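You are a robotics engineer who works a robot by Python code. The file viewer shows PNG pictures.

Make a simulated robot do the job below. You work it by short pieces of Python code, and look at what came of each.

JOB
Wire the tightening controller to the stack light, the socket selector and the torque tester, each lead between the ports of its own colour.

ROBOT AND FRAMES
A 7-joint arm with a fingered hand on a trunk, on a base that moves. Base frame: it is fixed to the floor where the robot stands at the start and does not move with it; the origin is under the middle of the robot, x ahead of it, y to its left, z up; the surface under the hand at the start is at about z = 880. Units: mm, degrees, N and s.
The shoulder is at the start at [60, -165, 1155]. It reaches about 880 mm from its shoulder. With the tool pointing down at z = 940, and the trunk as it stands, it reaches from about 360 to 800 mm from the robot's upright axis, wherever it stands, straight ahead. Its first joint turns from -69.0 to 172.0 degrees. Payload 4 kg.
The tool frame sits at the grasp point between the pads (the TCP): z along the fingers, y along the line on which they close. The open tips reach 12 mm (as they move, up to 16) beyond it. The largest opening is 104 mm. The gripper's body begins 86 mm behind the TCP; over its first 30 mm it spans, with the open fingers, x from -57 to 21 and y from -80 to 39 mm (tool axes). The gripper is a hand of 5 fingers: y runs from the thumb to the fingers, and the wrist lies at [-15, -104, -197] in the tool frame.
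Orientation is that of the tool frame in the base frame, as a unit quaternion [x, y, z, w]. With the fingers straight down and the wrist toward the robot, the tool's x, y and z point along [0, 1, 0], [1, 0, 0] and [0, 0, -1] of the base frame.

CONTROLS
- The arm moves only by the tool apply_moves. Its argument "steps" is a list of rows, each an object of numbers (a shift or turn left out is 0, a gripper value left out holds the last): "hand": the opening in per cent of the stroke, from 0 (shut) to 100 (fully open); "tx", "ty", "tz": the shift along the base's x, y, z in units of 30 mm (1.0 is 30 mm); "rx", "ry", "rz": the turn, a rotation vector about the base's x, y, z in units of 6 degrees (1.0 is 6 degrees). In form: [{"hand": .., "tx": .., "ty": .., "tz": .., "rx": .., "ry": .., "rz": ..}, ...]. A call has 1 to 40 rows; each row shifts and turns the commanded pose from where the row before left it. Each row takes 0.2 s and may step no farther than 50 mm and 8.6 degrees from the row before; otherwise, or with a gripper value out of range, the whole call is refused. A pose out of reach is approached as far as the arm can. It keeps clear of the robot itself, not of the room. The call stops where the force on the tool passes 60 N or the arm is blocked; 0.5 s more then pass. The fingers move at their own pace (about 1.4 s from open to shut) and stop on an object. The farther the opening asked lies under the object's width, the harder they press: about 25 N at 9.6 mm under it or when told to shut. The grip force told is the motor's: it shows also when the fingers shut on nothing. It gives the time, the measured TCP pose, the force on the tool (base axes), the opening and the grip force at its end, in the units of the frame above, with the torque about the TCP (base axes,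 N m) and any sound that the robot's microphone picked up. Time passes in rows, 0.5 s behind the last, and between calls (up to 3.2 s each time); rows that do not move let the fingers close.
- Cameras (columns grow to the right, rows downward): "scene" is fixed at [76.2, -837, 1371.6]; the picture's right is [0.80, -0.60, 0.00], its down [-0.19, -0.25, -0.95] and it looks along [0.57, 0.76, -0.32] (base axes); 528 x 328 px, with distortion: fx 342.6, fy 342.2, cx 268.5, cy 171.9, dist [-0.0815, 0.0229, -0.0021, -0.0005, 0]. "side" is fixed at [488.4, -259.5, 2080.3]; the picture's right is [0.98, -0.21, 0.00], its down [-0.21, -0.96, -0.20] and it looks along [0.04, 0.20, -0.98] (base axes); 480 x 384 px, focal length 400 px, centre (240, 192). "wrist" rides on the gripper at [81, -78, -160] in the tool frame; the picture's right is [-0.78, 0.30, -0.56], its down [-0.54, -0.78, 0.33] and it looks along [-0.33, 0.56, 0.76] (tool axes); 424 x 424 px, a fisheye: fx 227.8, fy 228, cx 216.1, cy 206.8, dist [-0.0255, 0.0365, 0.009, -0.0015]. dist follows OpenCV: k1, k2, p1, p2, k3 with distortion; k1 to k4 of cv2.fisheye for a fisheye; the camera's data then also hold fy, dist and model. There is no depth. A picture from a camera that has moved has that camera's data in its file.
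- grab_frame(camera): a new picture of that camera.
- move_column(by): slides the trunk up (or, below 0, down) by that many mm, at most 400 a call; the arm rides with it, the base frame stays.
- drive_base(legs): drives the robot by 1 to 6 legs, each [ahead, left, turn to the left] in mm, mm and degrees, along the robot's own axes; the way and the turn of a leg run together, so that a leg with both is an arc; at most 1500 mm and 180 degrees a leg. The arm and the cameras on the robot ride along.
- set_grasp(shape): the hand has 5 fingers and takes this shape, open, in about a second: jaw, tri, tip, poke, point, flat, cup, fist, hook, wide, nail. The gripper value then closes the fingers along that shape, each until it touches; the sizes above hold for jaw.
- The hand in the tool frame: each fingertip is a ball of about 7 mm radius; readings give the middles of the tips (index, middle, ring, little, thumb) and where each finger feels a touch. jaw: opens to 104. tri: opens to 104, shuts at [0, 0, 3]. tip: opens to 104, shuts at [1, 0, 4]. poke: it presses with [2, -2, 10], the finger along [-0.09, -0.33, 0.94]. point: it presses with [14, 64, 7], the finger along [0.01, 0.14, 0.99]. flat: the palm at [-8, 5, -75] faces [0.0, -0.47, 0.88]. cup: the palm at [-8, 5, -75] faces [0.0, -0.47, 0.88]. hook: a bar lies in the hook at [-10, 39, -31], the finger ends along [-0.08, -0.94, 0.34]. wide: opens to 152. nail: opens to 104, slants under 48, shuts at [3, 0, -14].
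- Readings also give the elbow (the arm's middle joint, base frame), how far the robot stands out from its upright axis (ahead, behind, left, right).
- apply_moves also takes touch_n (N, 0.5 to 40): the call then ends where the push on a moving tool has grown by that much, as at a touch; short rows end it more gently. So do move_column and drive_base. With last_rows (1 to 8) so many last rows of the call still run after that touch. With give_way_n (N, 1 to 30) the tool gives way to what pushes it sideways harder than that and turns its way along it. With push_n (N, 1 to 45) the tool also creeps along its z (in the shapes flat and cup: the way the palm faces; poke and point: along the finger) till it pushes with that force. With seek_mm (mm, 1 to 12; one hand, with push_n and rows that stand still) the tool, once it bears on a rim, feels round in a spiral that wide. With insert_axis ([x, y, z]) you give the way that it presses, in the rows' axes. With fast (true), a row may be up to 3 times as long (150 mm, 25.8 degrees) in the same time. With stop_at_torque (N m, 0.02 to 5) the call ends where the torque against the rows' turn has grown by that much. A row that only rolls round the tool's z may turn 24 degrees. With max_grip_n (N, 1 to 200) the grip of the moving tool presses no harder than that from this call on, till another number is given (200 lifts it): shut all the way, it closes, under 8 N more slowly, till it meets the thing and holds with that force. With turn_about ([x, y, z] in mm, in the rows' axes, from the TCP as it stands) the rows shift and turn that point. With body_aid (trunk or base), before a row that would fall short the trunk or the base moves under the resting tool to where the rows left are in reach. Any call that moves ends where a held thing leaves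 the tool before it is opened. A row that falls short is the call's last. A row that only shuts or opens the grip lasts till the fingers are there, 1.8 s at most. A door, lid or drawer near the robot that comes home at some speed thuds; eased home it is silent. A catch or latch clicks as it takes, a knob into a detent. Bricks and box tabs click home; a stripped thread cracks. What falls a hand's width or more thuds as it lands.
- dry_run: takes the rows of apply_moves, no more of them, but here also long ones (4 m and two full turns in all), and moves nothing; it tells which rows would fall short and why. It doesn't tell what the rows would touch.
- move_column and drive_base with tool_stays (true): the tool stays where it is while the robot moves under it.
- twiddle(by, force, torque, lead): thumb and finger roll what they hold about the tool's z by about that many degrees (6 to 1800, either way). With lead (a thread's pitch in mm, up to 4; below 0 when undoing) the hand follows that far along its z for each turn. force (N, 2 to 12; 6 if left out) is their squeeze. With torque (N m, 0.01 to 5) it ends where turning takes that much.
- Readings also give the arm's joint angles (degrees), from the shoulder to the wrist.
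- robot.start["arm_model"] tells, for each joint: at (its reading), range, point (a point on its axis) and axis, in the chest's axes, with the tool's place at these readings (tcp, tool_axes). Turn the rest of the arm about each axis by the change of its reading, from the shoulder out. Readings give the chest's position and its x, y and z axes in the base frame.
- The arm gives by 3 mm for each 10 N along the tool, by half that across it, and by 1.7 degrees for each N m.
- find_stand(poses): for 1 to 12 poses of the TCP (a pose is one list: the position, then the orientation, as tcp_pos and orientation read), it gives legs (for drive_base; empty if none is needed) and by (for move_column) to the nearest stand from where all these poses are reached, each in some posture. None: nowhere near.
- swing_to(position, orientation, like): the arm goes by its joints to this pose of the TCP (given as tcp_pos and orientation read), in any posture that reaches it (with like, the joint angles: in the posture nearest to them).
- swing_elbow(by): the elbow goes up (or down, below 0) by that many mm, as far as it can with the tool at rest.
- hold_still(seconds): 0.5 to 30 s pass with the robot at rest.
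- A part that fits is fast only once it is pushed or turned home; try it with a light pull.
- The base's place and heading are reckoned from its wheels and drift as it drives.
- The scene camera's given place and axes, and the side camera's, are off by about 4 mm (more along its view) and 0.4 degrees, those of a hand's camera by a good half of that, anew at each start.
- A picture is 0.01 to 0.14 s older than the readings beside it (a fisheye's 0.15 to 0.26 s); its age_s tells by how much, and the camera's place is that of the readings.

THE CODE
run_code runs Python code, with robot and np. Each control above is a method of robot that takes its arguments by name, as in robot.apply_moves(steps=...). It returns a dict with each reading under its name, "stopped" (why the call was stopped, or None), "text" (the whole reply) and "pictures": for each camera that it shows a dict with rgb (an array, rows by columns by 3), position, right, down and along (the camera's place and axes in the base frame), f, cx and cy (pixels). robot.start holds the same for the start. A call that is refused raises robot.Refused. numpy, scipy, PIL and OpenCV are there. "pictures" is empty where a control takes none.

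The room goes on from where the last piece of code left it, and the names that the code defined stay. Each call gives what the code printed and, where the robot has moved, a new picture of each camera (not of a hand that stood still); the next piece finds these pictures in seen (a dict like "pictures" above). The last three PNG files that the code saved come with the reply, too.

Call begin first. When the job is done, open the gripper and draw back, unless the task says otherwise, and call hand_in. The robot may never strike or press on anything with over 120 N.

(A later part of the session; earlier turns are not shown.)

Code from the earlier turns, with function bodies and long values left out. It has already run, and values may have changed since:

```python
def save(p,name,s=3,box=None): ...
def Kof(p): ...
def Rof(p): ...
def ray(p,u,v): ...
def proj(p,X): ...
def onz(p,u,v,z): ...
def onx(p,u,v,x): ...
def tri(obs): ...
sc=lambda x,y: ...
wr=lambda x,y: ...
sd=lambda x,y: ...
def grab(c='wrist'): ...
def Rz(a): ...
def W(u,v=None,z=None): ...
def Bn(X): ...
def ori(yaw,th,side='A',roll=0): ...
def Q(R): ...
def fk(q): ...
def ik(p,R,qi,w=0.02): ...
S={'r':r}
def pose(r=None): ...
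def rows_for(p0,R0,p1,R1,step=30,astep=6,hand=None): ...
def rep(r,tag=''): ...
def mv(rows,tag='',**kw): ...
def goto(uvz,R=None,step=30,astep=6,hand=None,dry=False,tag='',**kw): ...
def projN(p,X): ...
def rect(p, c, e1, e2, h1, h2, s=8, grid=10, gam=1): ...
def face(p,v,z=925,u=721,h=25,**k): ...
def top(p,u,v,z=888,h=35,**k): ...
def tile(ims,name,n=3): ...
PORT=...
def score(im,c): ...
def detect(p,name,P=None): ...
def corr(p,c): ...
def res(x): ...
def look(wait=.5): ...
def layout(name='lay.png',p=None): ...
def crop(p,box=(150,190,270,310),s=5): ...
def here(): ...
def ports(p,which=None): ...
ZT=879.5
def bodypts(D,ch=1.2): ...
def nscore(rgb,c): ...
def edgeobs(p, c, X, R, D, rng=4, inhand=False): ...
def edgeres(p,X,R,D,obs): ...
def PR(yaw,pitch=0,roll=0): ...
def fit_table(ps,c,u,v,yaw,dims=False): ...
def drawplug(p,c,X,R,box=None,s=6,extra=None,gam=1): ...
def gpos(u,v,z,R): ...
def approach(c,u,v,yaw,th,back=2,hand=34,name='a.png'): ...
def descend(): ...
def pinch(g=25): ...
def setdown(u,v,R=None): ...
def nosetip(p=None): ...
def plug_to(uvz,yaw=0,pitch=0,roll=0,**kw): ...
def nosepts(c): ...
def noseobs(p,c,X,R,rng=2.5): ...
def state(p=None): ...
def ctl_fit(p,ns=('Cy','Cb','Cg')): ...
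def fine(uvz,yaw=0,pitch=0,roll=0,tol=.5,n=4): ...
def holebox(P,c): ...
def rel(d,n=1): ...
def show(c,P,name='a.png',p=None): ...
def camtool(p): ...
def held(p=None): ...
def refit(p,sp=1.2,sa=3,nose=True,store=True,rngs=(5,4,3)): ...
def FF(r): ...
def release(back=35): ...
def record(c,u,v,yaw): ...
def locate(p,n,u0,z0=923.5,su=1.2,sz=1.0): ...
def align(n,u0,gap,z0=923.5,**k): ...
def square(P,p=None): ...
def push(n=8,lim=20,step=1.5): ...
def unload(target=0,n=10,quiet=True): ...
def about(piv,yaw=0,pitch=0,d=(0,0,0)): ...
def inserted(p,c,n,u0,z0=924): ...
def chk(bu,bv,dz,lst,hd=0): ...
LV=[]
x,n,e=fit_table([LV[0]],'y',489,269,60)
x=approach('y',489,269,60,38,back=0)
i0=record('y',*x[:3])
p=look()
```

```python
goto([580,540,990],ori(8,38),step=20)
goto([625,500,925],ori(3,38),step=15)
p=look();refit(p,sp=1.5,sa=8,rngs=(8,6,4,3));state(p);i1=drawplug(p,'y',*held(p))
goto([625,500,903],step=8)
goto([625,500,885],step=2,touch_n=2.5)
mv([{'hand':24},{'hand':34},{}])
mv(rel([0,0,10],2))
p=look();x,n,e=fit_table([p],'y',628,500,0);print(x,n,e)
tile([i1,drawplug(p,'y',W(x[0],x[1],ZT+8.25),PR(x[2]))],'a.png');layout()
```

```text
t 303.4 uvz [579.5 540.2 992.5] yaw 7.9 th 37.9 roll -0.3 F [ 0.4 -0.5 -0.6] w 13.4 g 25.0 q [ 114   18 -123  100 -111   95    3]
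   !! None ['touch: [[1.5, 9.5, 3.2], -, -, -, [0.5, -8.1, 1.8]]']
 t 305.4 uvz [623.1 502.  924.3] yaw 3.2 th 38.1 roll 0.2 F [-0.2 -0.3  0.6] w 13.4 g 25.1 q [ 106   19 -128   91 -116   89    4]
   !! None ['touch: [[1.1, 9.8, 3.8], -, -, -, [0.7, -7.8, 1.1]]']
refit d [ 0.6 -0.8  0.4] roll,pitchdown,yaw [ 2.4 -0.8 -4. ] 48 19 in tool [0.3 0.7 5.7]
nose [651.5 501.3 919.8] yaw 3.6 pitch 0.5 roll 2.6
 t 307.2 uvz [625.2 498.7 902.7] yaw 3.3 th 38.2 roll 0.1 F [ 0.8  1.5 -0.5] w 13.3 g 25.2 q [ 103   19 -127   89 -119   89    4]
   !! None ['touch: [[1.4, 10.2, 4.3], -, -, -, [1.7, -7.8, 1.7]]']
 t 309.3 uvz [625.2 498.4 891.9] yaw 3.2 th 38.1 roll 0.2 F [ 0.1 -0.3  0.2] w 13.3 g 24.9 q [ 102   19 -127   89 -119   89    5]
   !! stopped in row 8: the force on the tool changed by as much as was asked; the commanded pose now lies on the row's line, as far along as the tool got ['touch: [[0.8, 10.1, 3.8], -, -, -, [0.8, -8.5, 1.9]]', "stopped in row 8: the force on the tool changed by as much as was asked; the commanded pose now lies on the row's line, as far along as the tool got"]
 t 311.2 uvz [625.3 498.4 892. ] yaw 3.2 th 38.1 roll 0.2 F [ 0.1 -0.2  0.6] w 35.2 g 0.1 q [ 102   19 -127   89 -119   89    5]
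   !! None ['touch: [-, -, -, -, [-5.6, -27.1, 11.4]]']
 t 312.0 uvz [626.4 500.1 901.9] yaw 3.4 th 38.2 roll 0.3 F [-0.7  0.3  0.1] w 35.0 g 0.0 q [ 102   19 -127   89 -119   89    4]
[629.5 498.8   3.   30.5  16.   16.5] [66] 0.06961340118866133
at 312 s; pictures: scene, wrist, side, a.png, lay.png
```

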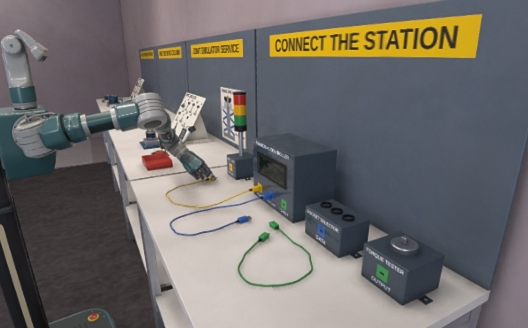

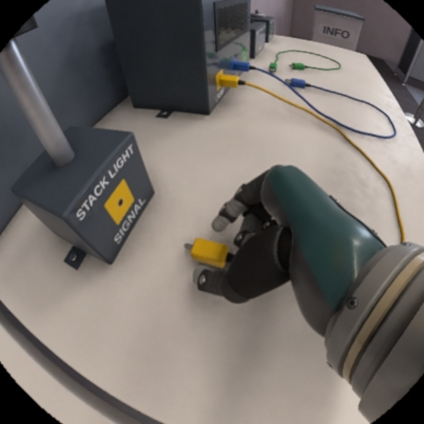

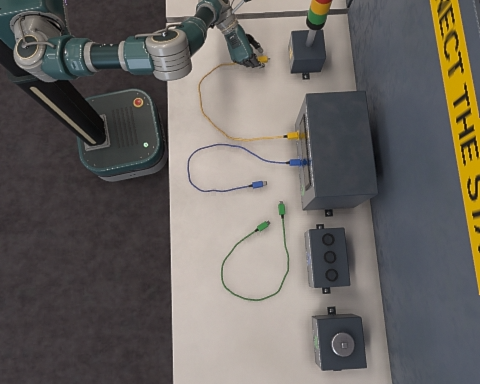

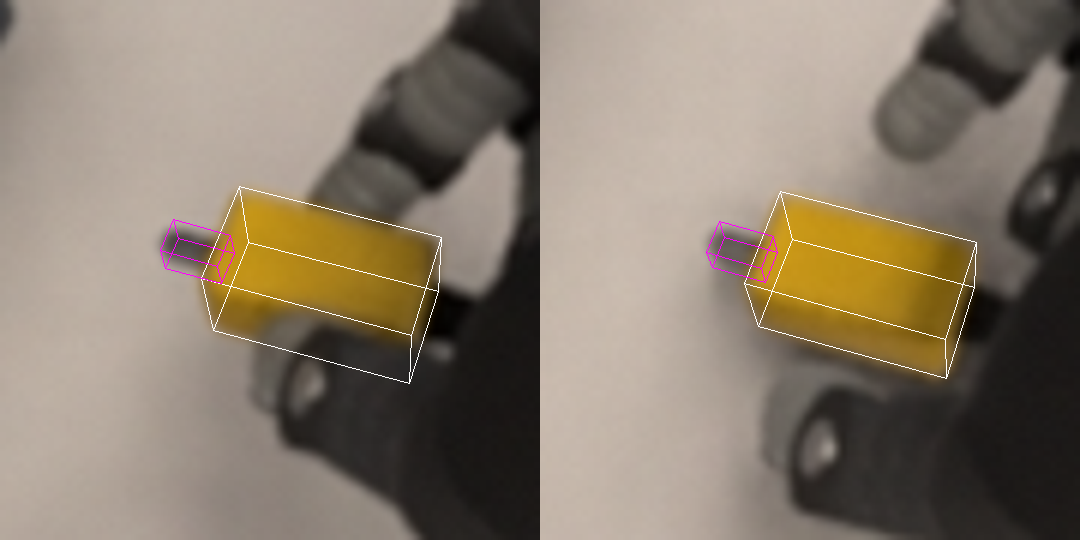

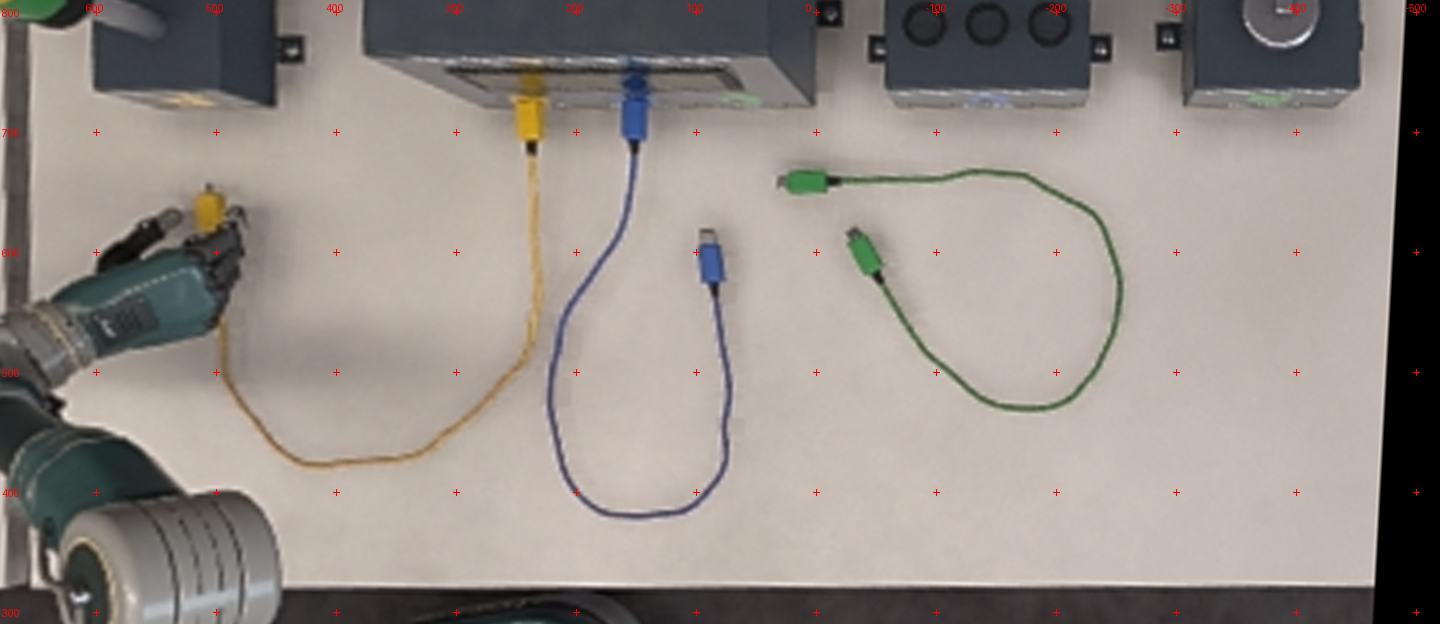

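```python
S['plug']=('y',x[0],x[1],x[2],43,0)
goto(gpos(x[0],x[1],899,ori(x[2],43)),ori(x[2],43),step=5,astep=2)
r=descend()
r=pinch()
i0=record('y',*x[:3])
goto(here()+[0,0,30],step=10)
plug_to([680,496.5,924.5],step=12)
p=look();refit(p);state(p);P=locate(p,'Light',715.7,924.5)
tile([i0,drawplug(p,'y',*held(p))],'a.png')
```

```text
t 313.4 uvz [626.3 498.3 901. ] yaw 3.1 th 42.9 roll -0.1 F [-0.5 -0.2 -0.5] w 35.0 g 0.1 q [ 102   19 -128   91 -123   90   10]
 t 314.0 uvz [628.1 499.7 898.3] yaw 3.1 th 42.9 roll -0.1 F [ 0.1  0.9 -0.5] w 35.0 g 0.0 q [ 102   19 -128   90 -123   90   10]
 t 316.1 uvz [626.  498.  891.8] yaw 3.1 th 42.9 roll -0.1 F [-0.4  0.6  1.1] w 35.8 g 0.1 q [ 101   19 -128   90 -124   90   10]
   !! stopped in row 8: the force on the tool changed by as much as was asked; the commanded pose now lies on the row's line, as far along as the tool got ['touch: [-, -, -, -, [-5.3, -28.2, 12.2]]', "stopped in row 8: the force on the tool changed by as much as was asked; the commanded pose now lies on the row's line, as far along as the tool got"]
 t 316.6 uvz [626.  497.9 891.9] yaw 3.1 th 42.9 roll -0.1 F [-0.  -0.6  0.8] w 35.8 g 0.1 q [ 101   19 -128   90 -124   90   10]
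   !! None ['touch: [-, -, -, -, [-4.9, -28.7, 12.2]]']
 t 318.6 uvz [626.  498.  891.9] yaw 3.1 th 42.9 roll -0.1 F [ 0.  -0.1  0.4] w 16.8 g 24.7 q [ 101   19 -128   90 -124   90   10]
   !! None ['touch: [[1.3, 9.1, 3.2], -, -, -, [0.2, -8.1, 1.9]]']
held [628.8 497.5   4.6] [46] 0.09 in tool [-0.8 -0.1  5.2]
 t 320.0 uvz [625.7 497.5 921.3] yaw 2.9 th 43.0 roll 0.0 F [0.3 0.2 0.3] w 17.2 g 24.9 q [ 104   20 -127   92 -122   91    8]
   !! None ['touch: [[1.5, 9.6, 2.4], -, -, -, [-0.4, -8.9, 2.1]]']
 t 321.1 uvz [652.9 497.1 930.3] yaw -1.6 th 42.9 roll 0.2 F [ 0.2 -0.8  0.4] w 17.2 g 25.2 q [ 103   17 -126   83 -119   92    5]
   !! None ['touch: [[0.7, 7.4, 3.5], -, -, -, [0.6, -9.0, 1.9]]']
refit d [-0.1 -0.1 -0.1] roll,pitchdown,yaw [ 0.4  0.5 -0.2] 46 16 in tool [-1.  -0.1  5.2]
nose [678.5 497.2 925.5] yaw -0.2 pitch -0.4 roll 0.7
Light at [714.9 497.8 924.2] patch-hole [0.  0.6]
at 322 s; pictures: scene, wrist, side, a.png
```

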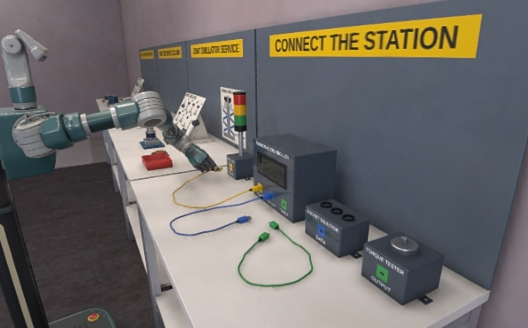

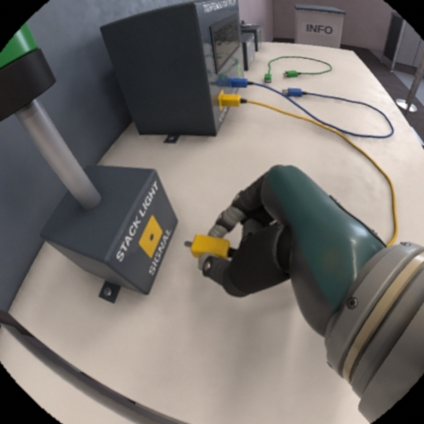

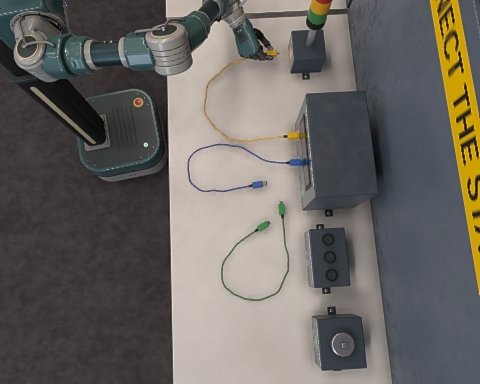

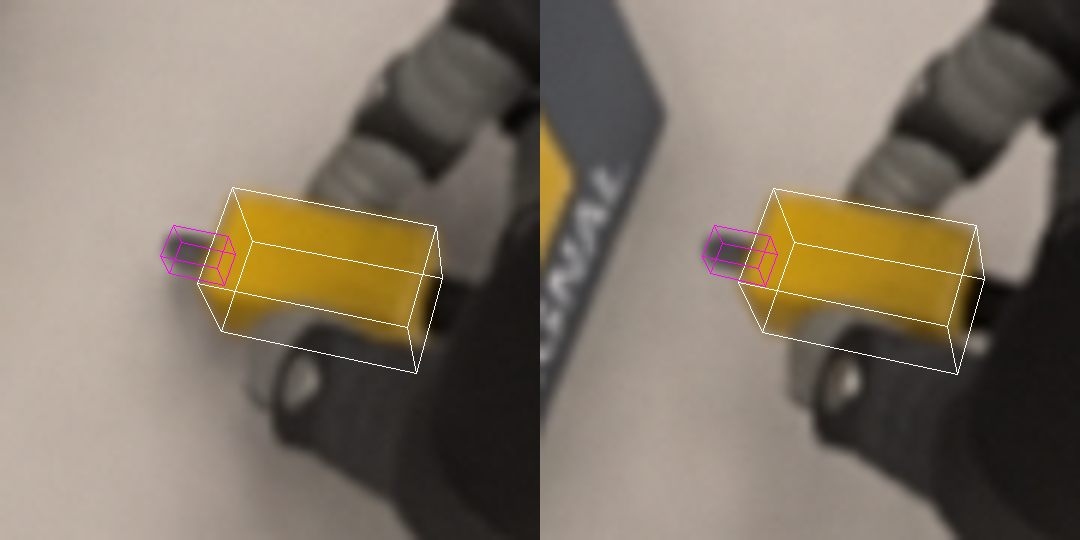

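```python
P=align('Light',715.3,14,924.5)
P=align('Light',715.3,5,924.5)
r=mv(rel([12,0,0],12),touch_n=4)
p=show('y',P)
```

```text
Light at [714.9 497.8 924.3] patch-hole [0.1 0.6]
nose [678.5 497.2 925.5] yaw -0.2 pitch -0.4 roll 0.7
move [22.4  0.6 -1.2]
 t 323.6 uvz [676.  497.3 928. ] yaw -1.5 th 43.6 roll -0.7 F [-0.   0.8  0.2] w 17.2 g 25.2 q [ 101   15 -126   77 -120   90    2]
   !! None ['touch: [[1.5, 9.5, 3.7], -, -, -, [-0.5, -8.7, 1.9]]']
Light at [717.  497.1 925.1] patch-hole [0.1 0.7]
nose [703.8 496.9 923.2] yaw -0.2 pitch 0.1 roll -0.2
move [8.2 0.1 1.9]
 t 325.0 uvz [685.3 497.2 928.7] yaw -1.6 th 43.6 roll -0.8 F [ 0.8  0.3 -0.9] w 17.2 g 25.6 q [ 101   15 -126   75 -120   89    1]
   !! None ['touch: [[0.3, 9.0, 2.6], -, -, -, [-0.6, -9.1, 1.2]]']
 t 327.6 uvz [692.5 497.3 930.2] yaw -1.5 th 43.6 roll -0.7 F [-0.2 -0.2  0.3] w 17.1 g 24.9 q [ 101   14 -126   73 -120   88    0]
   !! stopped in row 10: the force on the tool changed by as much as was asked; the commanded pose now lies on the row's line, as far along as the tool got ['touch: [[1.4, 8.9, 2.6], -, -, -, [-0.3, -9.1, 2.3]]', "stopped in row 10: the force on the tool changed by as much as was asked; the commanded pose now lies on the row's line, as far along as the tool got"]
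nose [718.1 495.8 925.9] yaw -0.3 pitch 0.1 roll -0.1
at 328 s; pictures: scene, wrist, side, a.png
```

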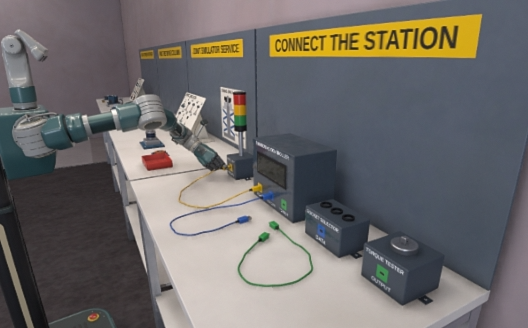

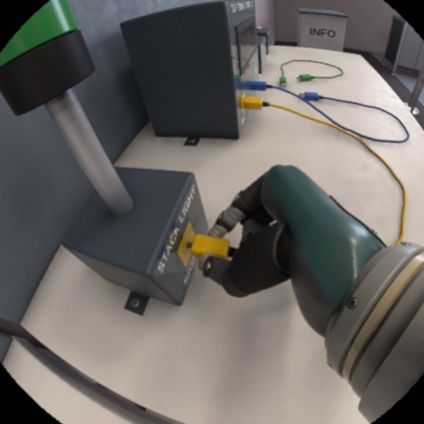

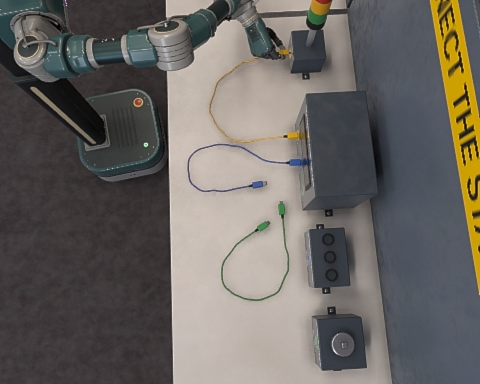

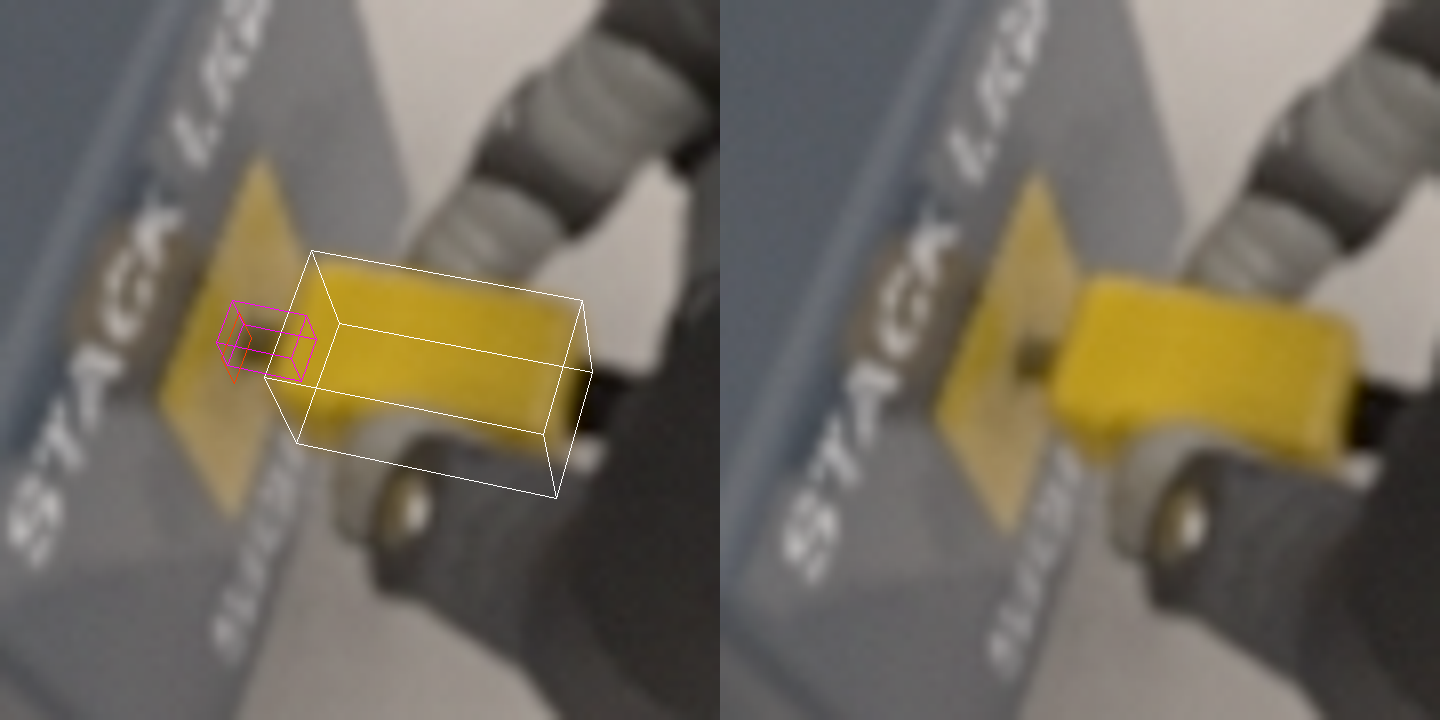

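```python
def push2(n=8,lim=17,yw=-.5,c='y'):
    ims=[]
    for i in range(n):
        F=FF(S['r']);lat=np.clip(np.where(abs(F)>1.2,F,0)*.15,-.5,.5)
        r=mv(about([20,0,-5],yaw=yw,d=(1.7,lat[1],lat[2]))+[{}]*2)
        end=FF(r)[0]<-lim or 'heard' in r['text'] or r['stopped']
        if i%3==2 or end or i==n-1:
            p=look(0);refit(p,sp=1.5,sa=3,nose=False);state(p);ims.append(crop({'rgb':(255*(p['rgb']/255.)**.7).astype(np.uint8)},(160,210,240,280),7))
        if end: break
    tile(ims,'a.png');return r
r=push2(9)
```

```text
t 329.2 uvz [692.3 498.6 930.4] yaw -2.2 th 43.2 roll -0.7 F [-3.6 -0.6 -0.5] w 17.1 g 24.5 q [ 100   14 -126   72 -119   88   -1]
   !! None ['touch: [[1.0, 8.3, 2.9], -, -, -, [0.0, -8.5, 2.2]]']
 t 330.1 uvz [694.5 498.7 928.9] yaw -2.1 th 43.4 roll -0.8 F [-7.  -1.5  0.3] w 17.2 g 25.2 q [ 100   14 -126   71 -119   88   -1]
   !! None ['touch: [[1.0, 9.0, 3.2], -, -, -, [-0.1, -8.5, 2.3]]']
 t 331.0 uvz [692.9 497.4 929.2] yaw -2.7 th 43.0 roll -0.8 F [-9.  -1.4  0.7] w 17.2 g 25.1 q [ 100   13 -125   70 -119   89   -1]
   !! None ['touch: [[0.8, 8.6, 2.4], -, -, -, [0.4, -8.7, 2.6]]']
refit d [-1.  -0.3 -0.3] roll,pitchdown,yaw [-0.2  1.1  0.4] 46 0 in tool [-2.   0.3  4.7]
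nose [720.1 496.6 925.3] yaw -1.0 pitch -1.4 roll -0.5
 t 331.9 uvz [693.3 497.5 929.4] yaw -3.3 th 43.2 roll -1.1 F [-10.1  -0.8   0.3] w 16.6 g 25.3 q [ 100   13 -125   69 -118   89   -1]
   !! None ['touch: [[1.1, 8.9, 3.0], -, -, -, [-0.2, -8.5, 2.1]]']
 t 333.0 uvz [696.4 499.1 931.1] yaw -4.1 th 43.2 roll -0.8 F [-12.8  -1.5   1.2] w 16.3 g 24.5 q [  98   13 -123   68 -120   90   -2]
   !! None ['touch: [[1.3, 8.7, 3.4], -, -, -, [-0.9, -7.7, 2.0]]']
 t 333.9 uvz [698.4 498.7 929.3] yaw -4.4 th 43.0 roll -0.8 F [-10.4  -0.7   0.3] w 16.4 g 25.3 q [  98   13 -123   67 -120   90   -2]
   !! None ['touch: [[0.6, 7.9, 3.3], -, -, -, [0.1, -9.2, 1.8]]', 'heard: snap']
refit d [-0.5 -0.2 -0.2] roll,pitchdown,yaw [-0.3 -0.5 -0.2] 42 0 in tool [-2.4  0.5  4.5]
nose [721.9 497.  924.5] yaw -3.1 pitch -1.1 roll -0.8
at 334 s; pictures: scene, wrist, side, a.png
```

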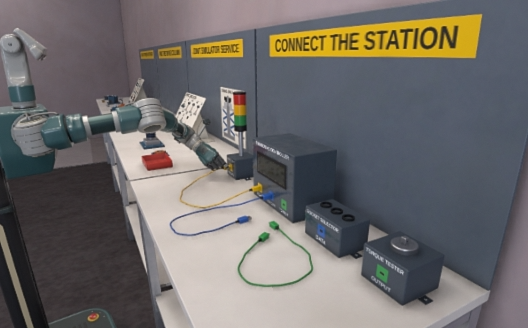

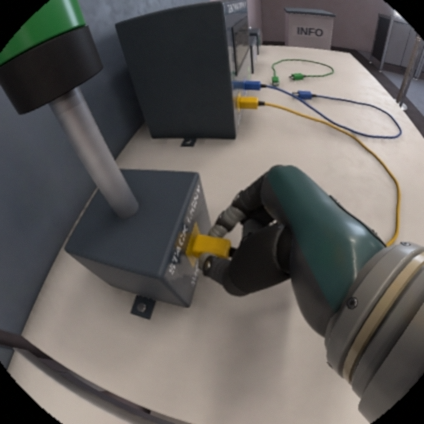

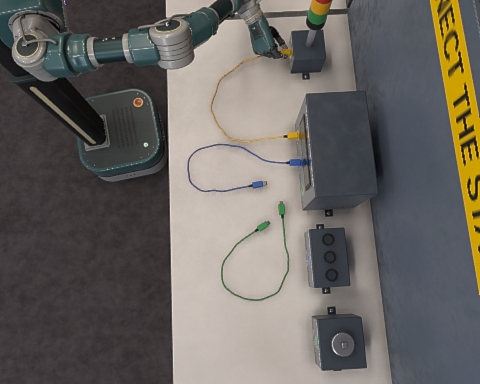

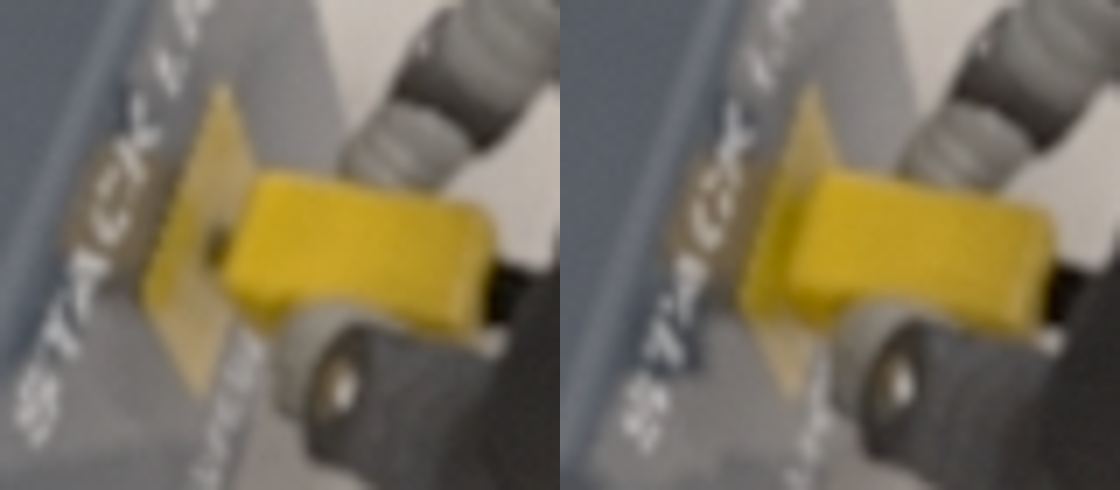

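```python
mv(about([20,0,-5],yaw=1.5,d=(2,0,0))+[{}]*2)
unload(0);unload(3,4);unload(0)
release(45)
goto([650,465,985],ori(0,45))
p=look();tile([crop(p,(110,220,230,340),6),top(p,705,497,z=932,h=45,s=8)],'a.png')
q=np.array(S['r']['joint angles'])
L=[('gA',(657,8,892),92,40),('gA up',(657,8,980),92,40),('mid',(650,-180,1000),45,40),('test',(702,-372,929),0,40),('gB',(600,-42,892),32,40),('Cg',(702,52,929),-3,40),('bB',(590,88,892),0,40),('sel',(702,-147,929),0,40)]
for bu,bv,dz in ((0,0,0),(0,80,0),(0,160,0)): chk(bu,bv,dz,L)
```

```text
t 335.0 uvz [699.4 498.4 930.8] yaw -3.2 th 43.2 roll -1.1 F [-13.   -0.7   0.1] w 16.4 g 25.4 q [  98   13 -123   68 -121   89   -3]
   !! None ['touch: [[0.2, 9.5, 3.4], -, -, -, [-0.3, -8.6, 1.8]]']
F [ 0.1  0.6 -0.7] at [697.5 497.7 928.6]
F [ 3.8  0.4 -0.9] at [697.2 497.8 928.5]
F [ 0.4 -1.  -0. ] at [696.9 497.3 928.9]
 t 353.7 uvz [696.6 497.7 929. ] yaw -3.2 th 43.3 roll -1.0 F [ 0.1 -0.2  0.2] w 31.8 g 0.1 q [  98   14 -123   69 -121   90   -2]
 t 355.2 uvz [669.1 497.4 963.6] yaw -3.2 th 43.3 roll -1.0 F [0.7 0.9 0.2] w 31.8 g 0.0 q [ 103   17 -122   78 -119   95    0]
 t 356.1 uvz [651.  467.1 987.2] yaw 0.3 th 44.9 roll 0.1 F [-0.5 -0.8  0.8] w 31.8 g 0.1 q [ 108   25 -123   91 -122   94    2]
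stand 0 0 0 0
   gA [  69.8   50.5  -82.1   91.1 -114.    31.  -111.5] 0.0 [ 338.  -363.1 1079.2]
   gA up [  79.    52.3  -80.6   94.7 -107.    39.7 -112.2] 0.0 [ 340.6 -370.  1116.9]
   mid [  78.4   70.4  -78.9  112.6 -139.6   64.6  -59.7] 0.0 [ 261.7 -440.1 1133.4]
   test [  87.3   64.5 -101.    88.1 -144.5   76.   -29.4] 0.0 [ 291.6 -419.9 1144.9]
   gB [  92.3   41.5 -115.6  115.4 -149.9   85.3  -10.7] 0.0 [ 379.4 -317.9 1158.5]
   Cg [  96.     2.7 -118.6   62.  -115.8   95.3   -2.9] 0.0 [ 417.2  -95.6 1182.1]
   bB [  99.3   -0.5 -124.2   83.5 -108.7   98.4   17.4] 0.0 [ 411.9  -78.5 1200.1]
   sel [  98.7   35.4 -118.1   88.5 -130.2   89.7   -6.8] 0.0 [ 393.2 -285.9 1190.7]
stand 0 80 0 0
   gA [  66.4   59.1  -78.1   90.2  -97.6   29.5 -130.9] 0.0 [ 302.3 -321.4 1083.8]
   gA up [  73.6   61.   -73.7   93.8  -95.5   40.2 -128.3] 0.0 [ 302.2 -327.6 1110.4]
   mid [  66.6   78.9  -66.2  108.6 -133.9   55.9  -71.2] 0.0 [ 213.7 -384.7 1130.6]
   test [  82.2   70.1  -94.4   81.4 -144.6   67.1  -38.1] 0.0 [ 263.7 -359.1 1136.7]
   gB [  81.7   57.9 -103.4  119.2 -157.2   81.   -23. ] 0.0 [ 318.7 -314.6 1123.5]
   Cg [  99.    15.1 -120.8   75.2 -118.3   93.2   -0.8] 0.0 [ 419.6  -89.4 1198.4]
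   bB [ 102.4   11.2 -127.5   96.3 -112.7   96.2   20. ] 0.0 [ 417.2  -68.2 1216.8]
   sel [  95.9   47.5 -113.4   91.4 -137.1   86.9  -13.9] 0.0 [ 360.1 -267.6 1173.6]
stand 0 160 0 0
   gA [ 111.4   56.4 -147.    85.8 -164.   -12.8  -43. ] 6.1 [ 313.7 -234.7 1212.8]
   gA up [  61.2   66.2  -57.3   89.5  -85.8   45.5 -145.1] 0.0 [ 268.4 -269.6 1092.3]
   mid [  55.2   85.3  -55.5  101.3 -124.3   46.5  -83.9] 0.0 [ 178.6 -317.8 1140.2]
   test [  78.7   72.7  -90.2   70.8 -141.5   57.   -47.6] 0.0 [ 249.8 -287.1 1132.8]
   gB [  65.3   71.1  -84.8  119.5 -159.7   72.1  -34.4] 0.0 [ 249.4 -283.8 1104.2]
   Cg [  99.6   27.5 -120.2   83.8 -124.3   91.7   -2.7] 0.0 [ 407.8  -82.1 1198.1]
   bB [ 102.8   24.8 -128.4  105.8 -121.    96.2   18.2] 0.0 [ 408.7  -68.7 1214.2]
   sel [  91.5   57.9 -106.9   90.9 -142.3   81.8  -22.3] 0.0 [ 321.3 -234.1 1155.9]
at 357 s; pictures: scene, wrist, side, a.png
```

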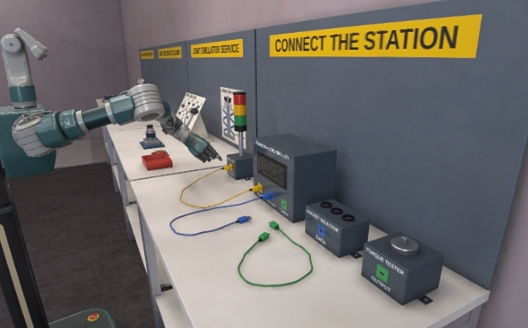

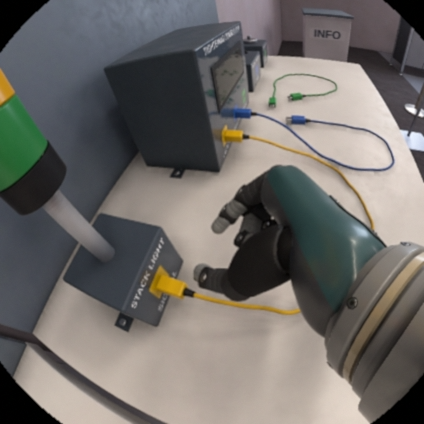

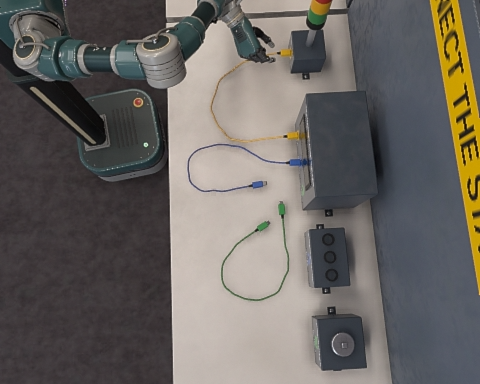

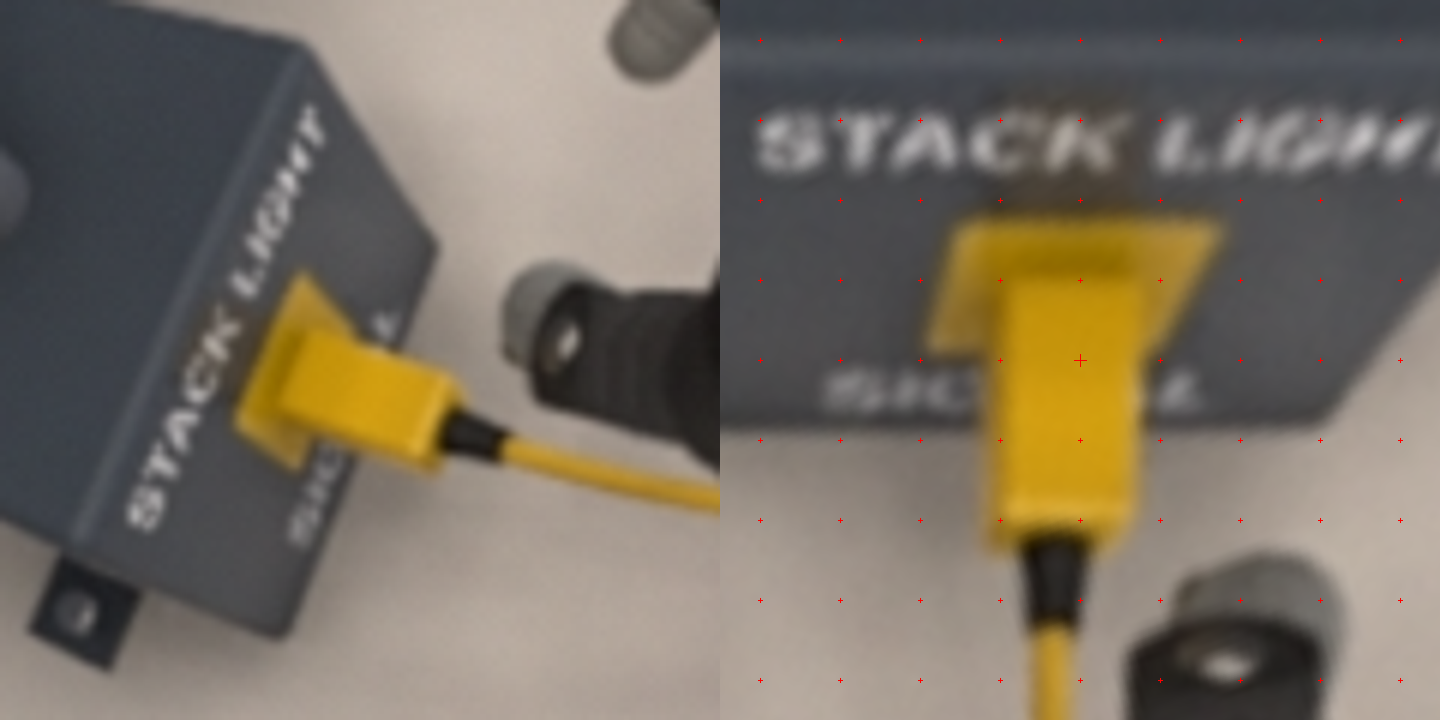

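```python
goto([560,465,1050],ori(0,40))
d=W(35,-520,0)
r=rep(robot.drive_base(legs=[[float(d[0]),float(d[1]),0]]));print(r['robot x, y, heading'])
GV=[]
for P_,R_ in (([640,-390,975],ori(10,55)),([665,-372,970],ori(0,40)),([620,-300,980],ori(30,40)),([660,-147,970],ori(0,42)),([630,-120,980],ori(25,50)),([620,-60,980],ori(55,40))):
    goto(P_,R_);p=look();GV.append(p);ports(p,['Test','Sel','Cg'])
for n in ('Test','Sel','Cg'):
    ob=[(p,*proj(p,W((d[0]+d[1])/2))) for p in GV for d in [detect(p,n)] if d and np.linalg.norm(W(d[0])-p['position'])<380]
    if len(ob)>1: X,e=tri(ob);print(n,Bn(X),e,PORT[n])
layout()
```

```text
t 357.9 uvz [ 558.9  463.9 1050.1] yaw 0.2 th 40.2 roll 0.2 F [-0.4 -0.7 -0.5] w 31.8 g 0.0 q [ 118   30 -118  109 -111  104    4]
 t 362.0 uvz [ 595.   -49.8 1048.9] yaw 0.4 th 40.1 roll -0.1 F [ 0.  -0.1  0.1] w 31.8 g 0.2 q [ 118   30 -119  109 -111  105    3]
[-3.5, 27.6, -0.0]
 t 365.4 uvz [ 640.  -390.3  974. ] yaw 10.1 th 54.9 roll -0.1 F [ 0.1 -0.3  0.3] w 31.8 g 0.0 q [ 109   86 -124  107 -160   60  -21]
   Test delta patch [ 3.7 -1.5] hole [ 3.5 -1.8] 1070
 t 366.9 uvz [ 665.2 -372.7  971.6] yaw -0.1 th 39.9 roll 0.3 F [0.4 0.4 0.8] w 31.8 g 0.1 q [ 109   71 -121   97 -139   76  -29]
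   Test delta patch [ 0.7 -3.2] hole [ 0.2 -3.9] 1109
 t 369.1 uvz [ 620.3 -299.   979. ] yaw 30.0 th 39.8 roll -0.1 F [0.4 0.1 0.2] w 31.8 g 0.0 q [ 112   84 -119  113 -142   60  -51]
   Test delta patch [ 2.  -1.3] hole [ 1.9 -1.9] 1073
   Sel delta patch [ 2.8 -1.2] hole [ 2.9 -1.7] 1079
 t 371.5 uvz [ 659.1 -146.4  969.8] yaw -0.4 th 41.9 roll -0.3 F [-1.1 -0.3 -0.1] w 31.8 g 0.1 q [ 102   44 -114  102 -133   98   -6]
   Test delta patch [ 0.4 -2.6] hole [-0.7 -3.2] 1134
   Sel delta patch [ 2.4 -1. ] hole [ 2.2 -1.5] 1087
 t 373.4 uvz [ 631.8 -118.9  978.8] yaw 25.4 th 50.4 roll 0.2 F [-0.2 -0.2 -0.3] w 31.8 g 0.0 q [ 104   57 -119  120 -153   80  -11]
   Test delta patch [ 3.3 -0.4] hole [ 2.8 -0.8] 1109
   Sel delta patch [ 3.7 -1.1] hole [ 3.8 -1. ] 1085
   Cg delta patch [ 4.5 -1.5] hole [ 4.6 -1.9] 1044
 t 375.6 uvz [618.5 -60.3 980.3] yaw 55.0 th 39.9 roll 0.0 F [0.3 1.3 0.3] w 31.8 g 0.1 q [ 110   60 -121  118 -143   56  -41]
   Test delta patch [ 0.3 -1. ] hole [ 0.1 -1.5] 1117
   Cg delta patch [ 2.8 -2.9] hole [ 2.8 -3.3] 1051
Test [ 719.2 -368.4  925.3] [0.8 1.1 0.3] [ 721.8 -371.9  923.3]
Sel [ 720.3 -143.8  922.8] [0.2 0.6 0.7] [ 720.2 -146.7  924.2]
Cg [706.6  48.4 937.2] [0.3 0.3] [718.2  52.3 925.4]
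at 376 s; pictures: scene, wrist, side, lay.png
```

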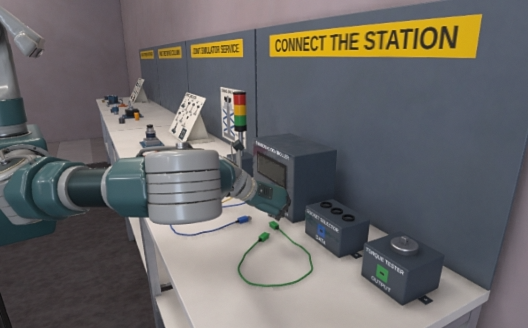

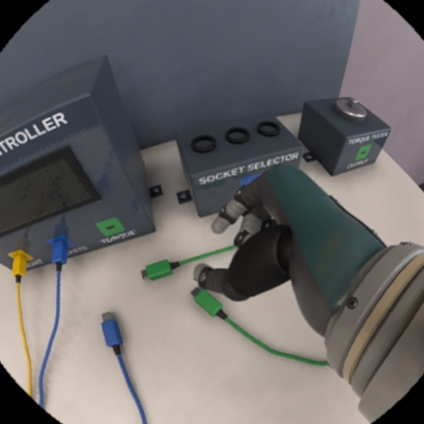

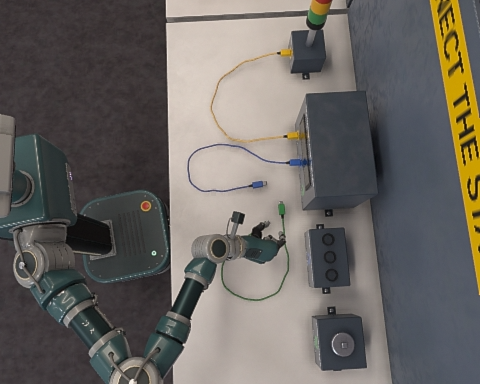

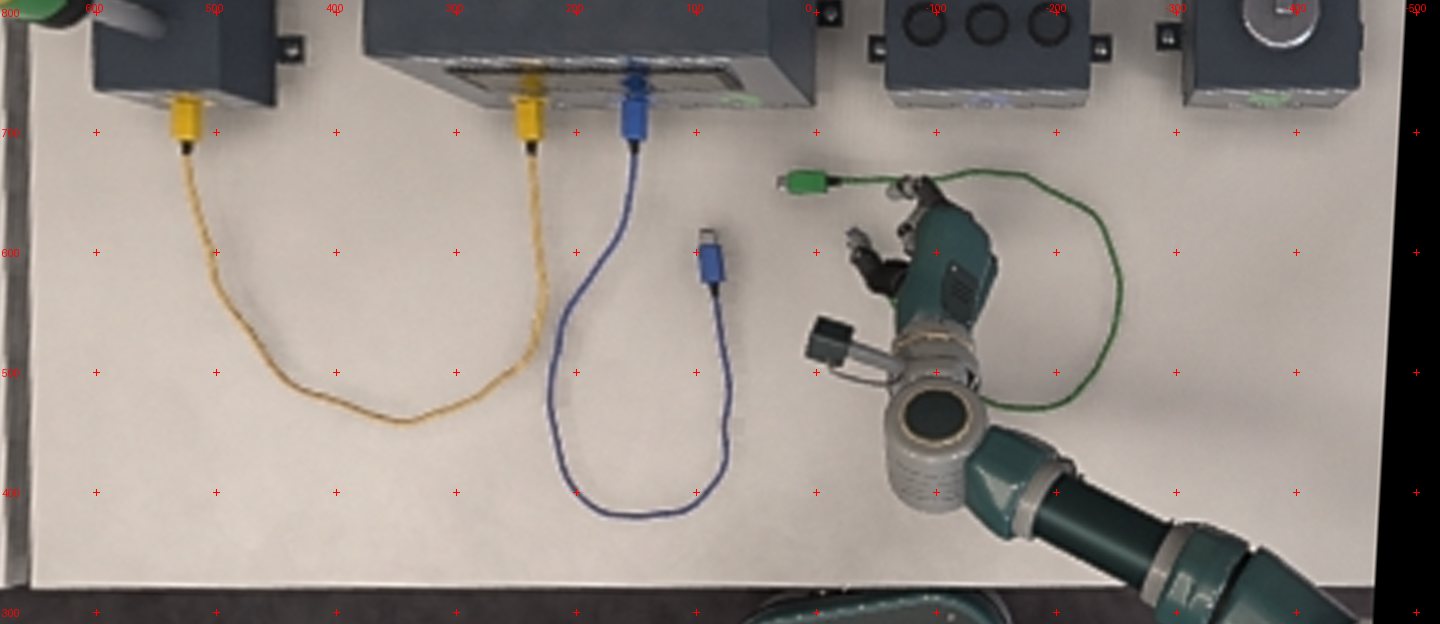

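```python
PORT['Test']=np.array([719.8,-369,924.3]);PORT['Sel']=np.array([719.3,-143.8,924.]);PORT['Cg']=np.array([717,55.5,924.5])
x,n,e=fit_table([GV[-1]],'g',656,8,92);print(x,n,e)
goto([650,0,975],ori(x[2],40),dry=True)
goto([650,0,975],ori(x[2],40))
x=approach('g',*x[:3],40,back=0,hand=32)
```

```text
[655.5   6.6  92.3  30.   16.   16.5] [56] 0.2279282733798027
every row is in reach
fingertips at the last pose, as now bent (base frame): [[665.0, -104.0, 971.0], [633.0, -141.0, 1005.0], [628.0, -158.0, 1001.0], [626.0, -170.0, 999.0], [618.0, -100.0, 972.0]]
 t 378.2 uvz [649.7  -0.8 973.9] yaw 92.5 th 39.9 roll -0.1 F [0.3 0.2 0.1] w 31.8 g 0.1 q [ 109   53 -123   96  -91   20 -113]
 t 379.3 uvz [656.2   4.7 928.7] yaw 92.5 th 39.9 roll -0.1 F [-0.2  0.4 -0.4] w 30.1 g 0.1 q [ 101   51 -120   93  -99   16 -108]
plug [654.6   8.7  92.2] [31] 0.032225443553755895
 t 380.7 uvz [654.3   7.  900.8] yaw 92.1 th 40.0 roll -0.1 F [-1.   0.3  0.6] w 30.1 g 0.2 q [  96   51 -119   92 -108   15 -102]
plug [655.5   8.3  92.4] [43] 0.03325920795052184
at 381 s; pictures: scene, wrist, side, a.png
```

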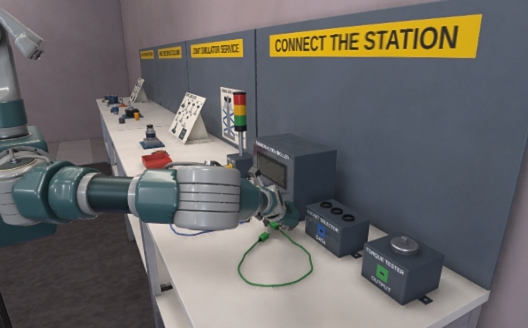

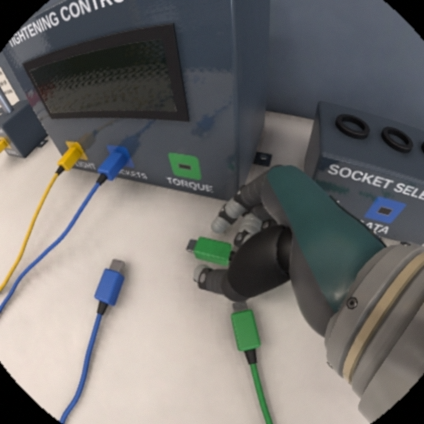

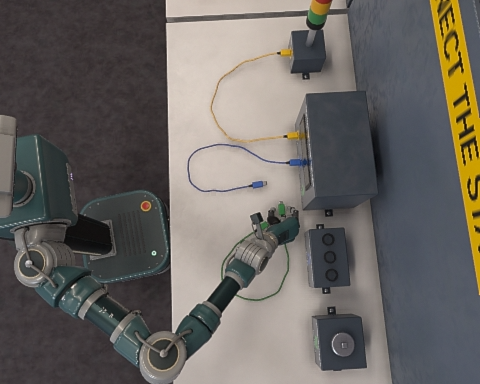

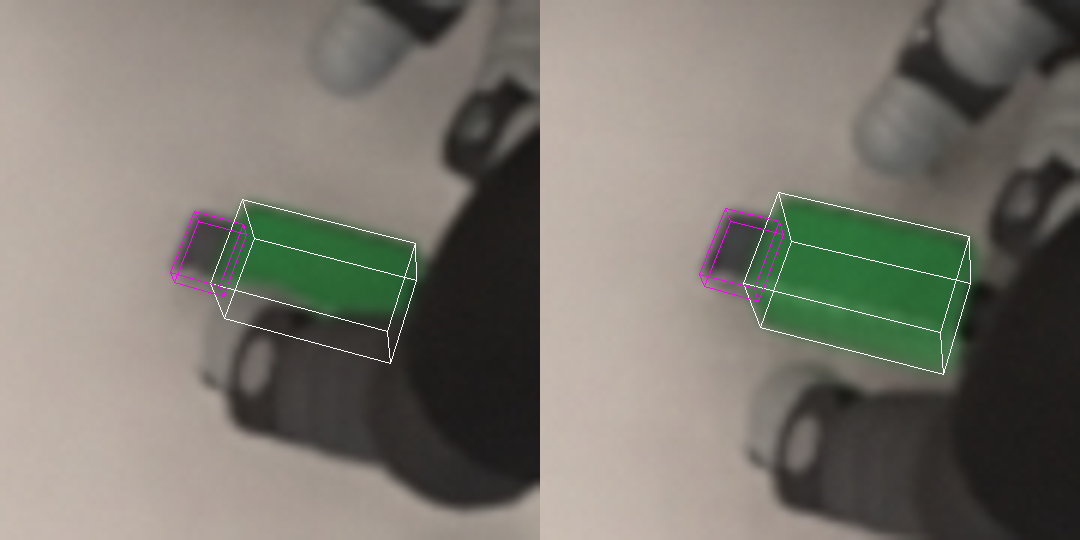

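```python
r=descend()
r=pinch()
i0=record('g',*x[:3])
goto(here()+[-8,-8,45],step=10)
goto([625,-80,1020],ori(70,40),step=20,astep=5)
goto([620,-220,1030],ori(35,40),step=20,astep=5)
goto([625,-350,975],ori(5,40),step=20,astep=5)
plug_to([675,-369,924.3],step=12)
p=look();i1=drawplug(p,'g',*held(p));refit(p);state(p);P=locate(p,'Test',719.8,924.3)
tile([i0,i1,drawplug(p,'g',*held(p))],'a.png');layout()
```

```text
t 382.6 uvz [655.5   6.  898.3] yaw 92.6 th 40.1 roll 0.0 F [0.2 0.2 1.1] w 30.1 g 0.1 q [  97   50 -120   91 -104   13 -104]
 t 384.5 uvz [655.4   5.4 892.6] yaw 92.6 th 40.1 roll 0.0 F [-0.  -0.6  1.3] w 33.9 g 0.1 q [  96   50 -120   91 -105   13 -104]
   !! stopped in row 7: the force on the tool changed by as much as was asked; the commanded pose now lies on the row's line, as far along as the tool got ['touch: [-, -, -, -, [-5.7, -26.2, 11.3]]', "stopped in row 7: the force on the tool changed by as much as was asked; the commanded pose now lies on the row's line, as far along as the tool got"]
 t 385.2 uvz [655.2   5.7 893. ] yaw 92.6 th 40.1 roll 0.0 F [-0.2 -0.1 -0.3] w 35.5 g 0.0 q [  96   50 -120   91 -106   13 -104]
   !! None ['touch: [-, -, -, -, [-6.3, -26.8, 12.5]]']
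 t 387.4 uvz [655.3   5.5 892.6] yaw 92.4 th 40.0 roll 0.1 F [0.1 0.2 0.2] w 16.1 g 24.7 q [  96   50 -120   91 -106   13 -104]
   !! None ['touch: [[1.2, 9.0, 2.9], -, -, -, [2.6, -9.2, 2.0]]']
held [657.1   9.9  87.8] [45] 0.12 in tool [-0.3  1.3  6.4]
 t 389.4 uvz [645.9  -2.4 936.9] yaw 92.5 th 40.1 roll 0.0 F [ 0.3  0.  -0.9] w 15.9 g 25.2 q [ 102   54 -120   96 -100   18 -108]
   !! None ['touch: [[0.9, 10.7, 2.9], -, -, -, [1.0, -7.6, 2.1]]']
 t 391.7 uvz [ 626.5  -79.1 1020. ] yaw 69.8 th 40.0 roll 0.1 F [-0.4  0.1 -0.3] w 15.9 g 24.8 q [ 109   68 -112  112 -123   43  -75]
   !! None ['touch: [[0.6, 10.2, 3.1], -, -, -, [-1.4, -8.2, 2.1]]']
 t 393.9 uvz [ 620.2 -221.1 1029.3] yaw 35.0 th 39.9 roll -0.0 F [-0.  -1.  -0.5] w 16.0 g 24.9 q [ 113   77 -113  118 -136   67  -51]
   !! None ['touch: [[1.0, 9.9, 2.9], -, -, -, [2.4, -7.1, 1.8]]']
 t 395.8 uvz [ 624.  -351.3  975.8] yaw 4.7 th 39.8 roll -0.1 F [-0.7 -0.2 -0.3] w 16.0 g 25.0 q [ 105   78 -113  108 -143   80  -32]
   !! None ['touch: [[0.3, 10.1, 3.2], -, -, -, [0.7, -8.2, 2.3]]']
 t 397.6 uvz [ 648.7 -366.6  929.5] yaw 4.7 th 40.0 roll -0.2 F [ 0.1 -0.1 -0.2] w 16.1 g 24.9 q [ 101   74 -118  101 -146   71  -27]
   !! None ['touch: [[-0.1, 9.8, 2.7], -, -, -, [-1.0, -8.1, 2.1]]']
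refit d [-1.9  0.3 -0.9] roll,pitchdown,yaw [0.1 0.5 6.2] 45 34 in tool [-2.3  0.8  5.9]
nose [ 675.8 -363.9  921.9] yaw 6.1 pitch -0.4 roll 0.1
Test at [ 720.6 -366.6  924.7] patch-hole [0.2 0.6]
at 398 s; pictures: scene, wrist, side, a.png, lay.png
```

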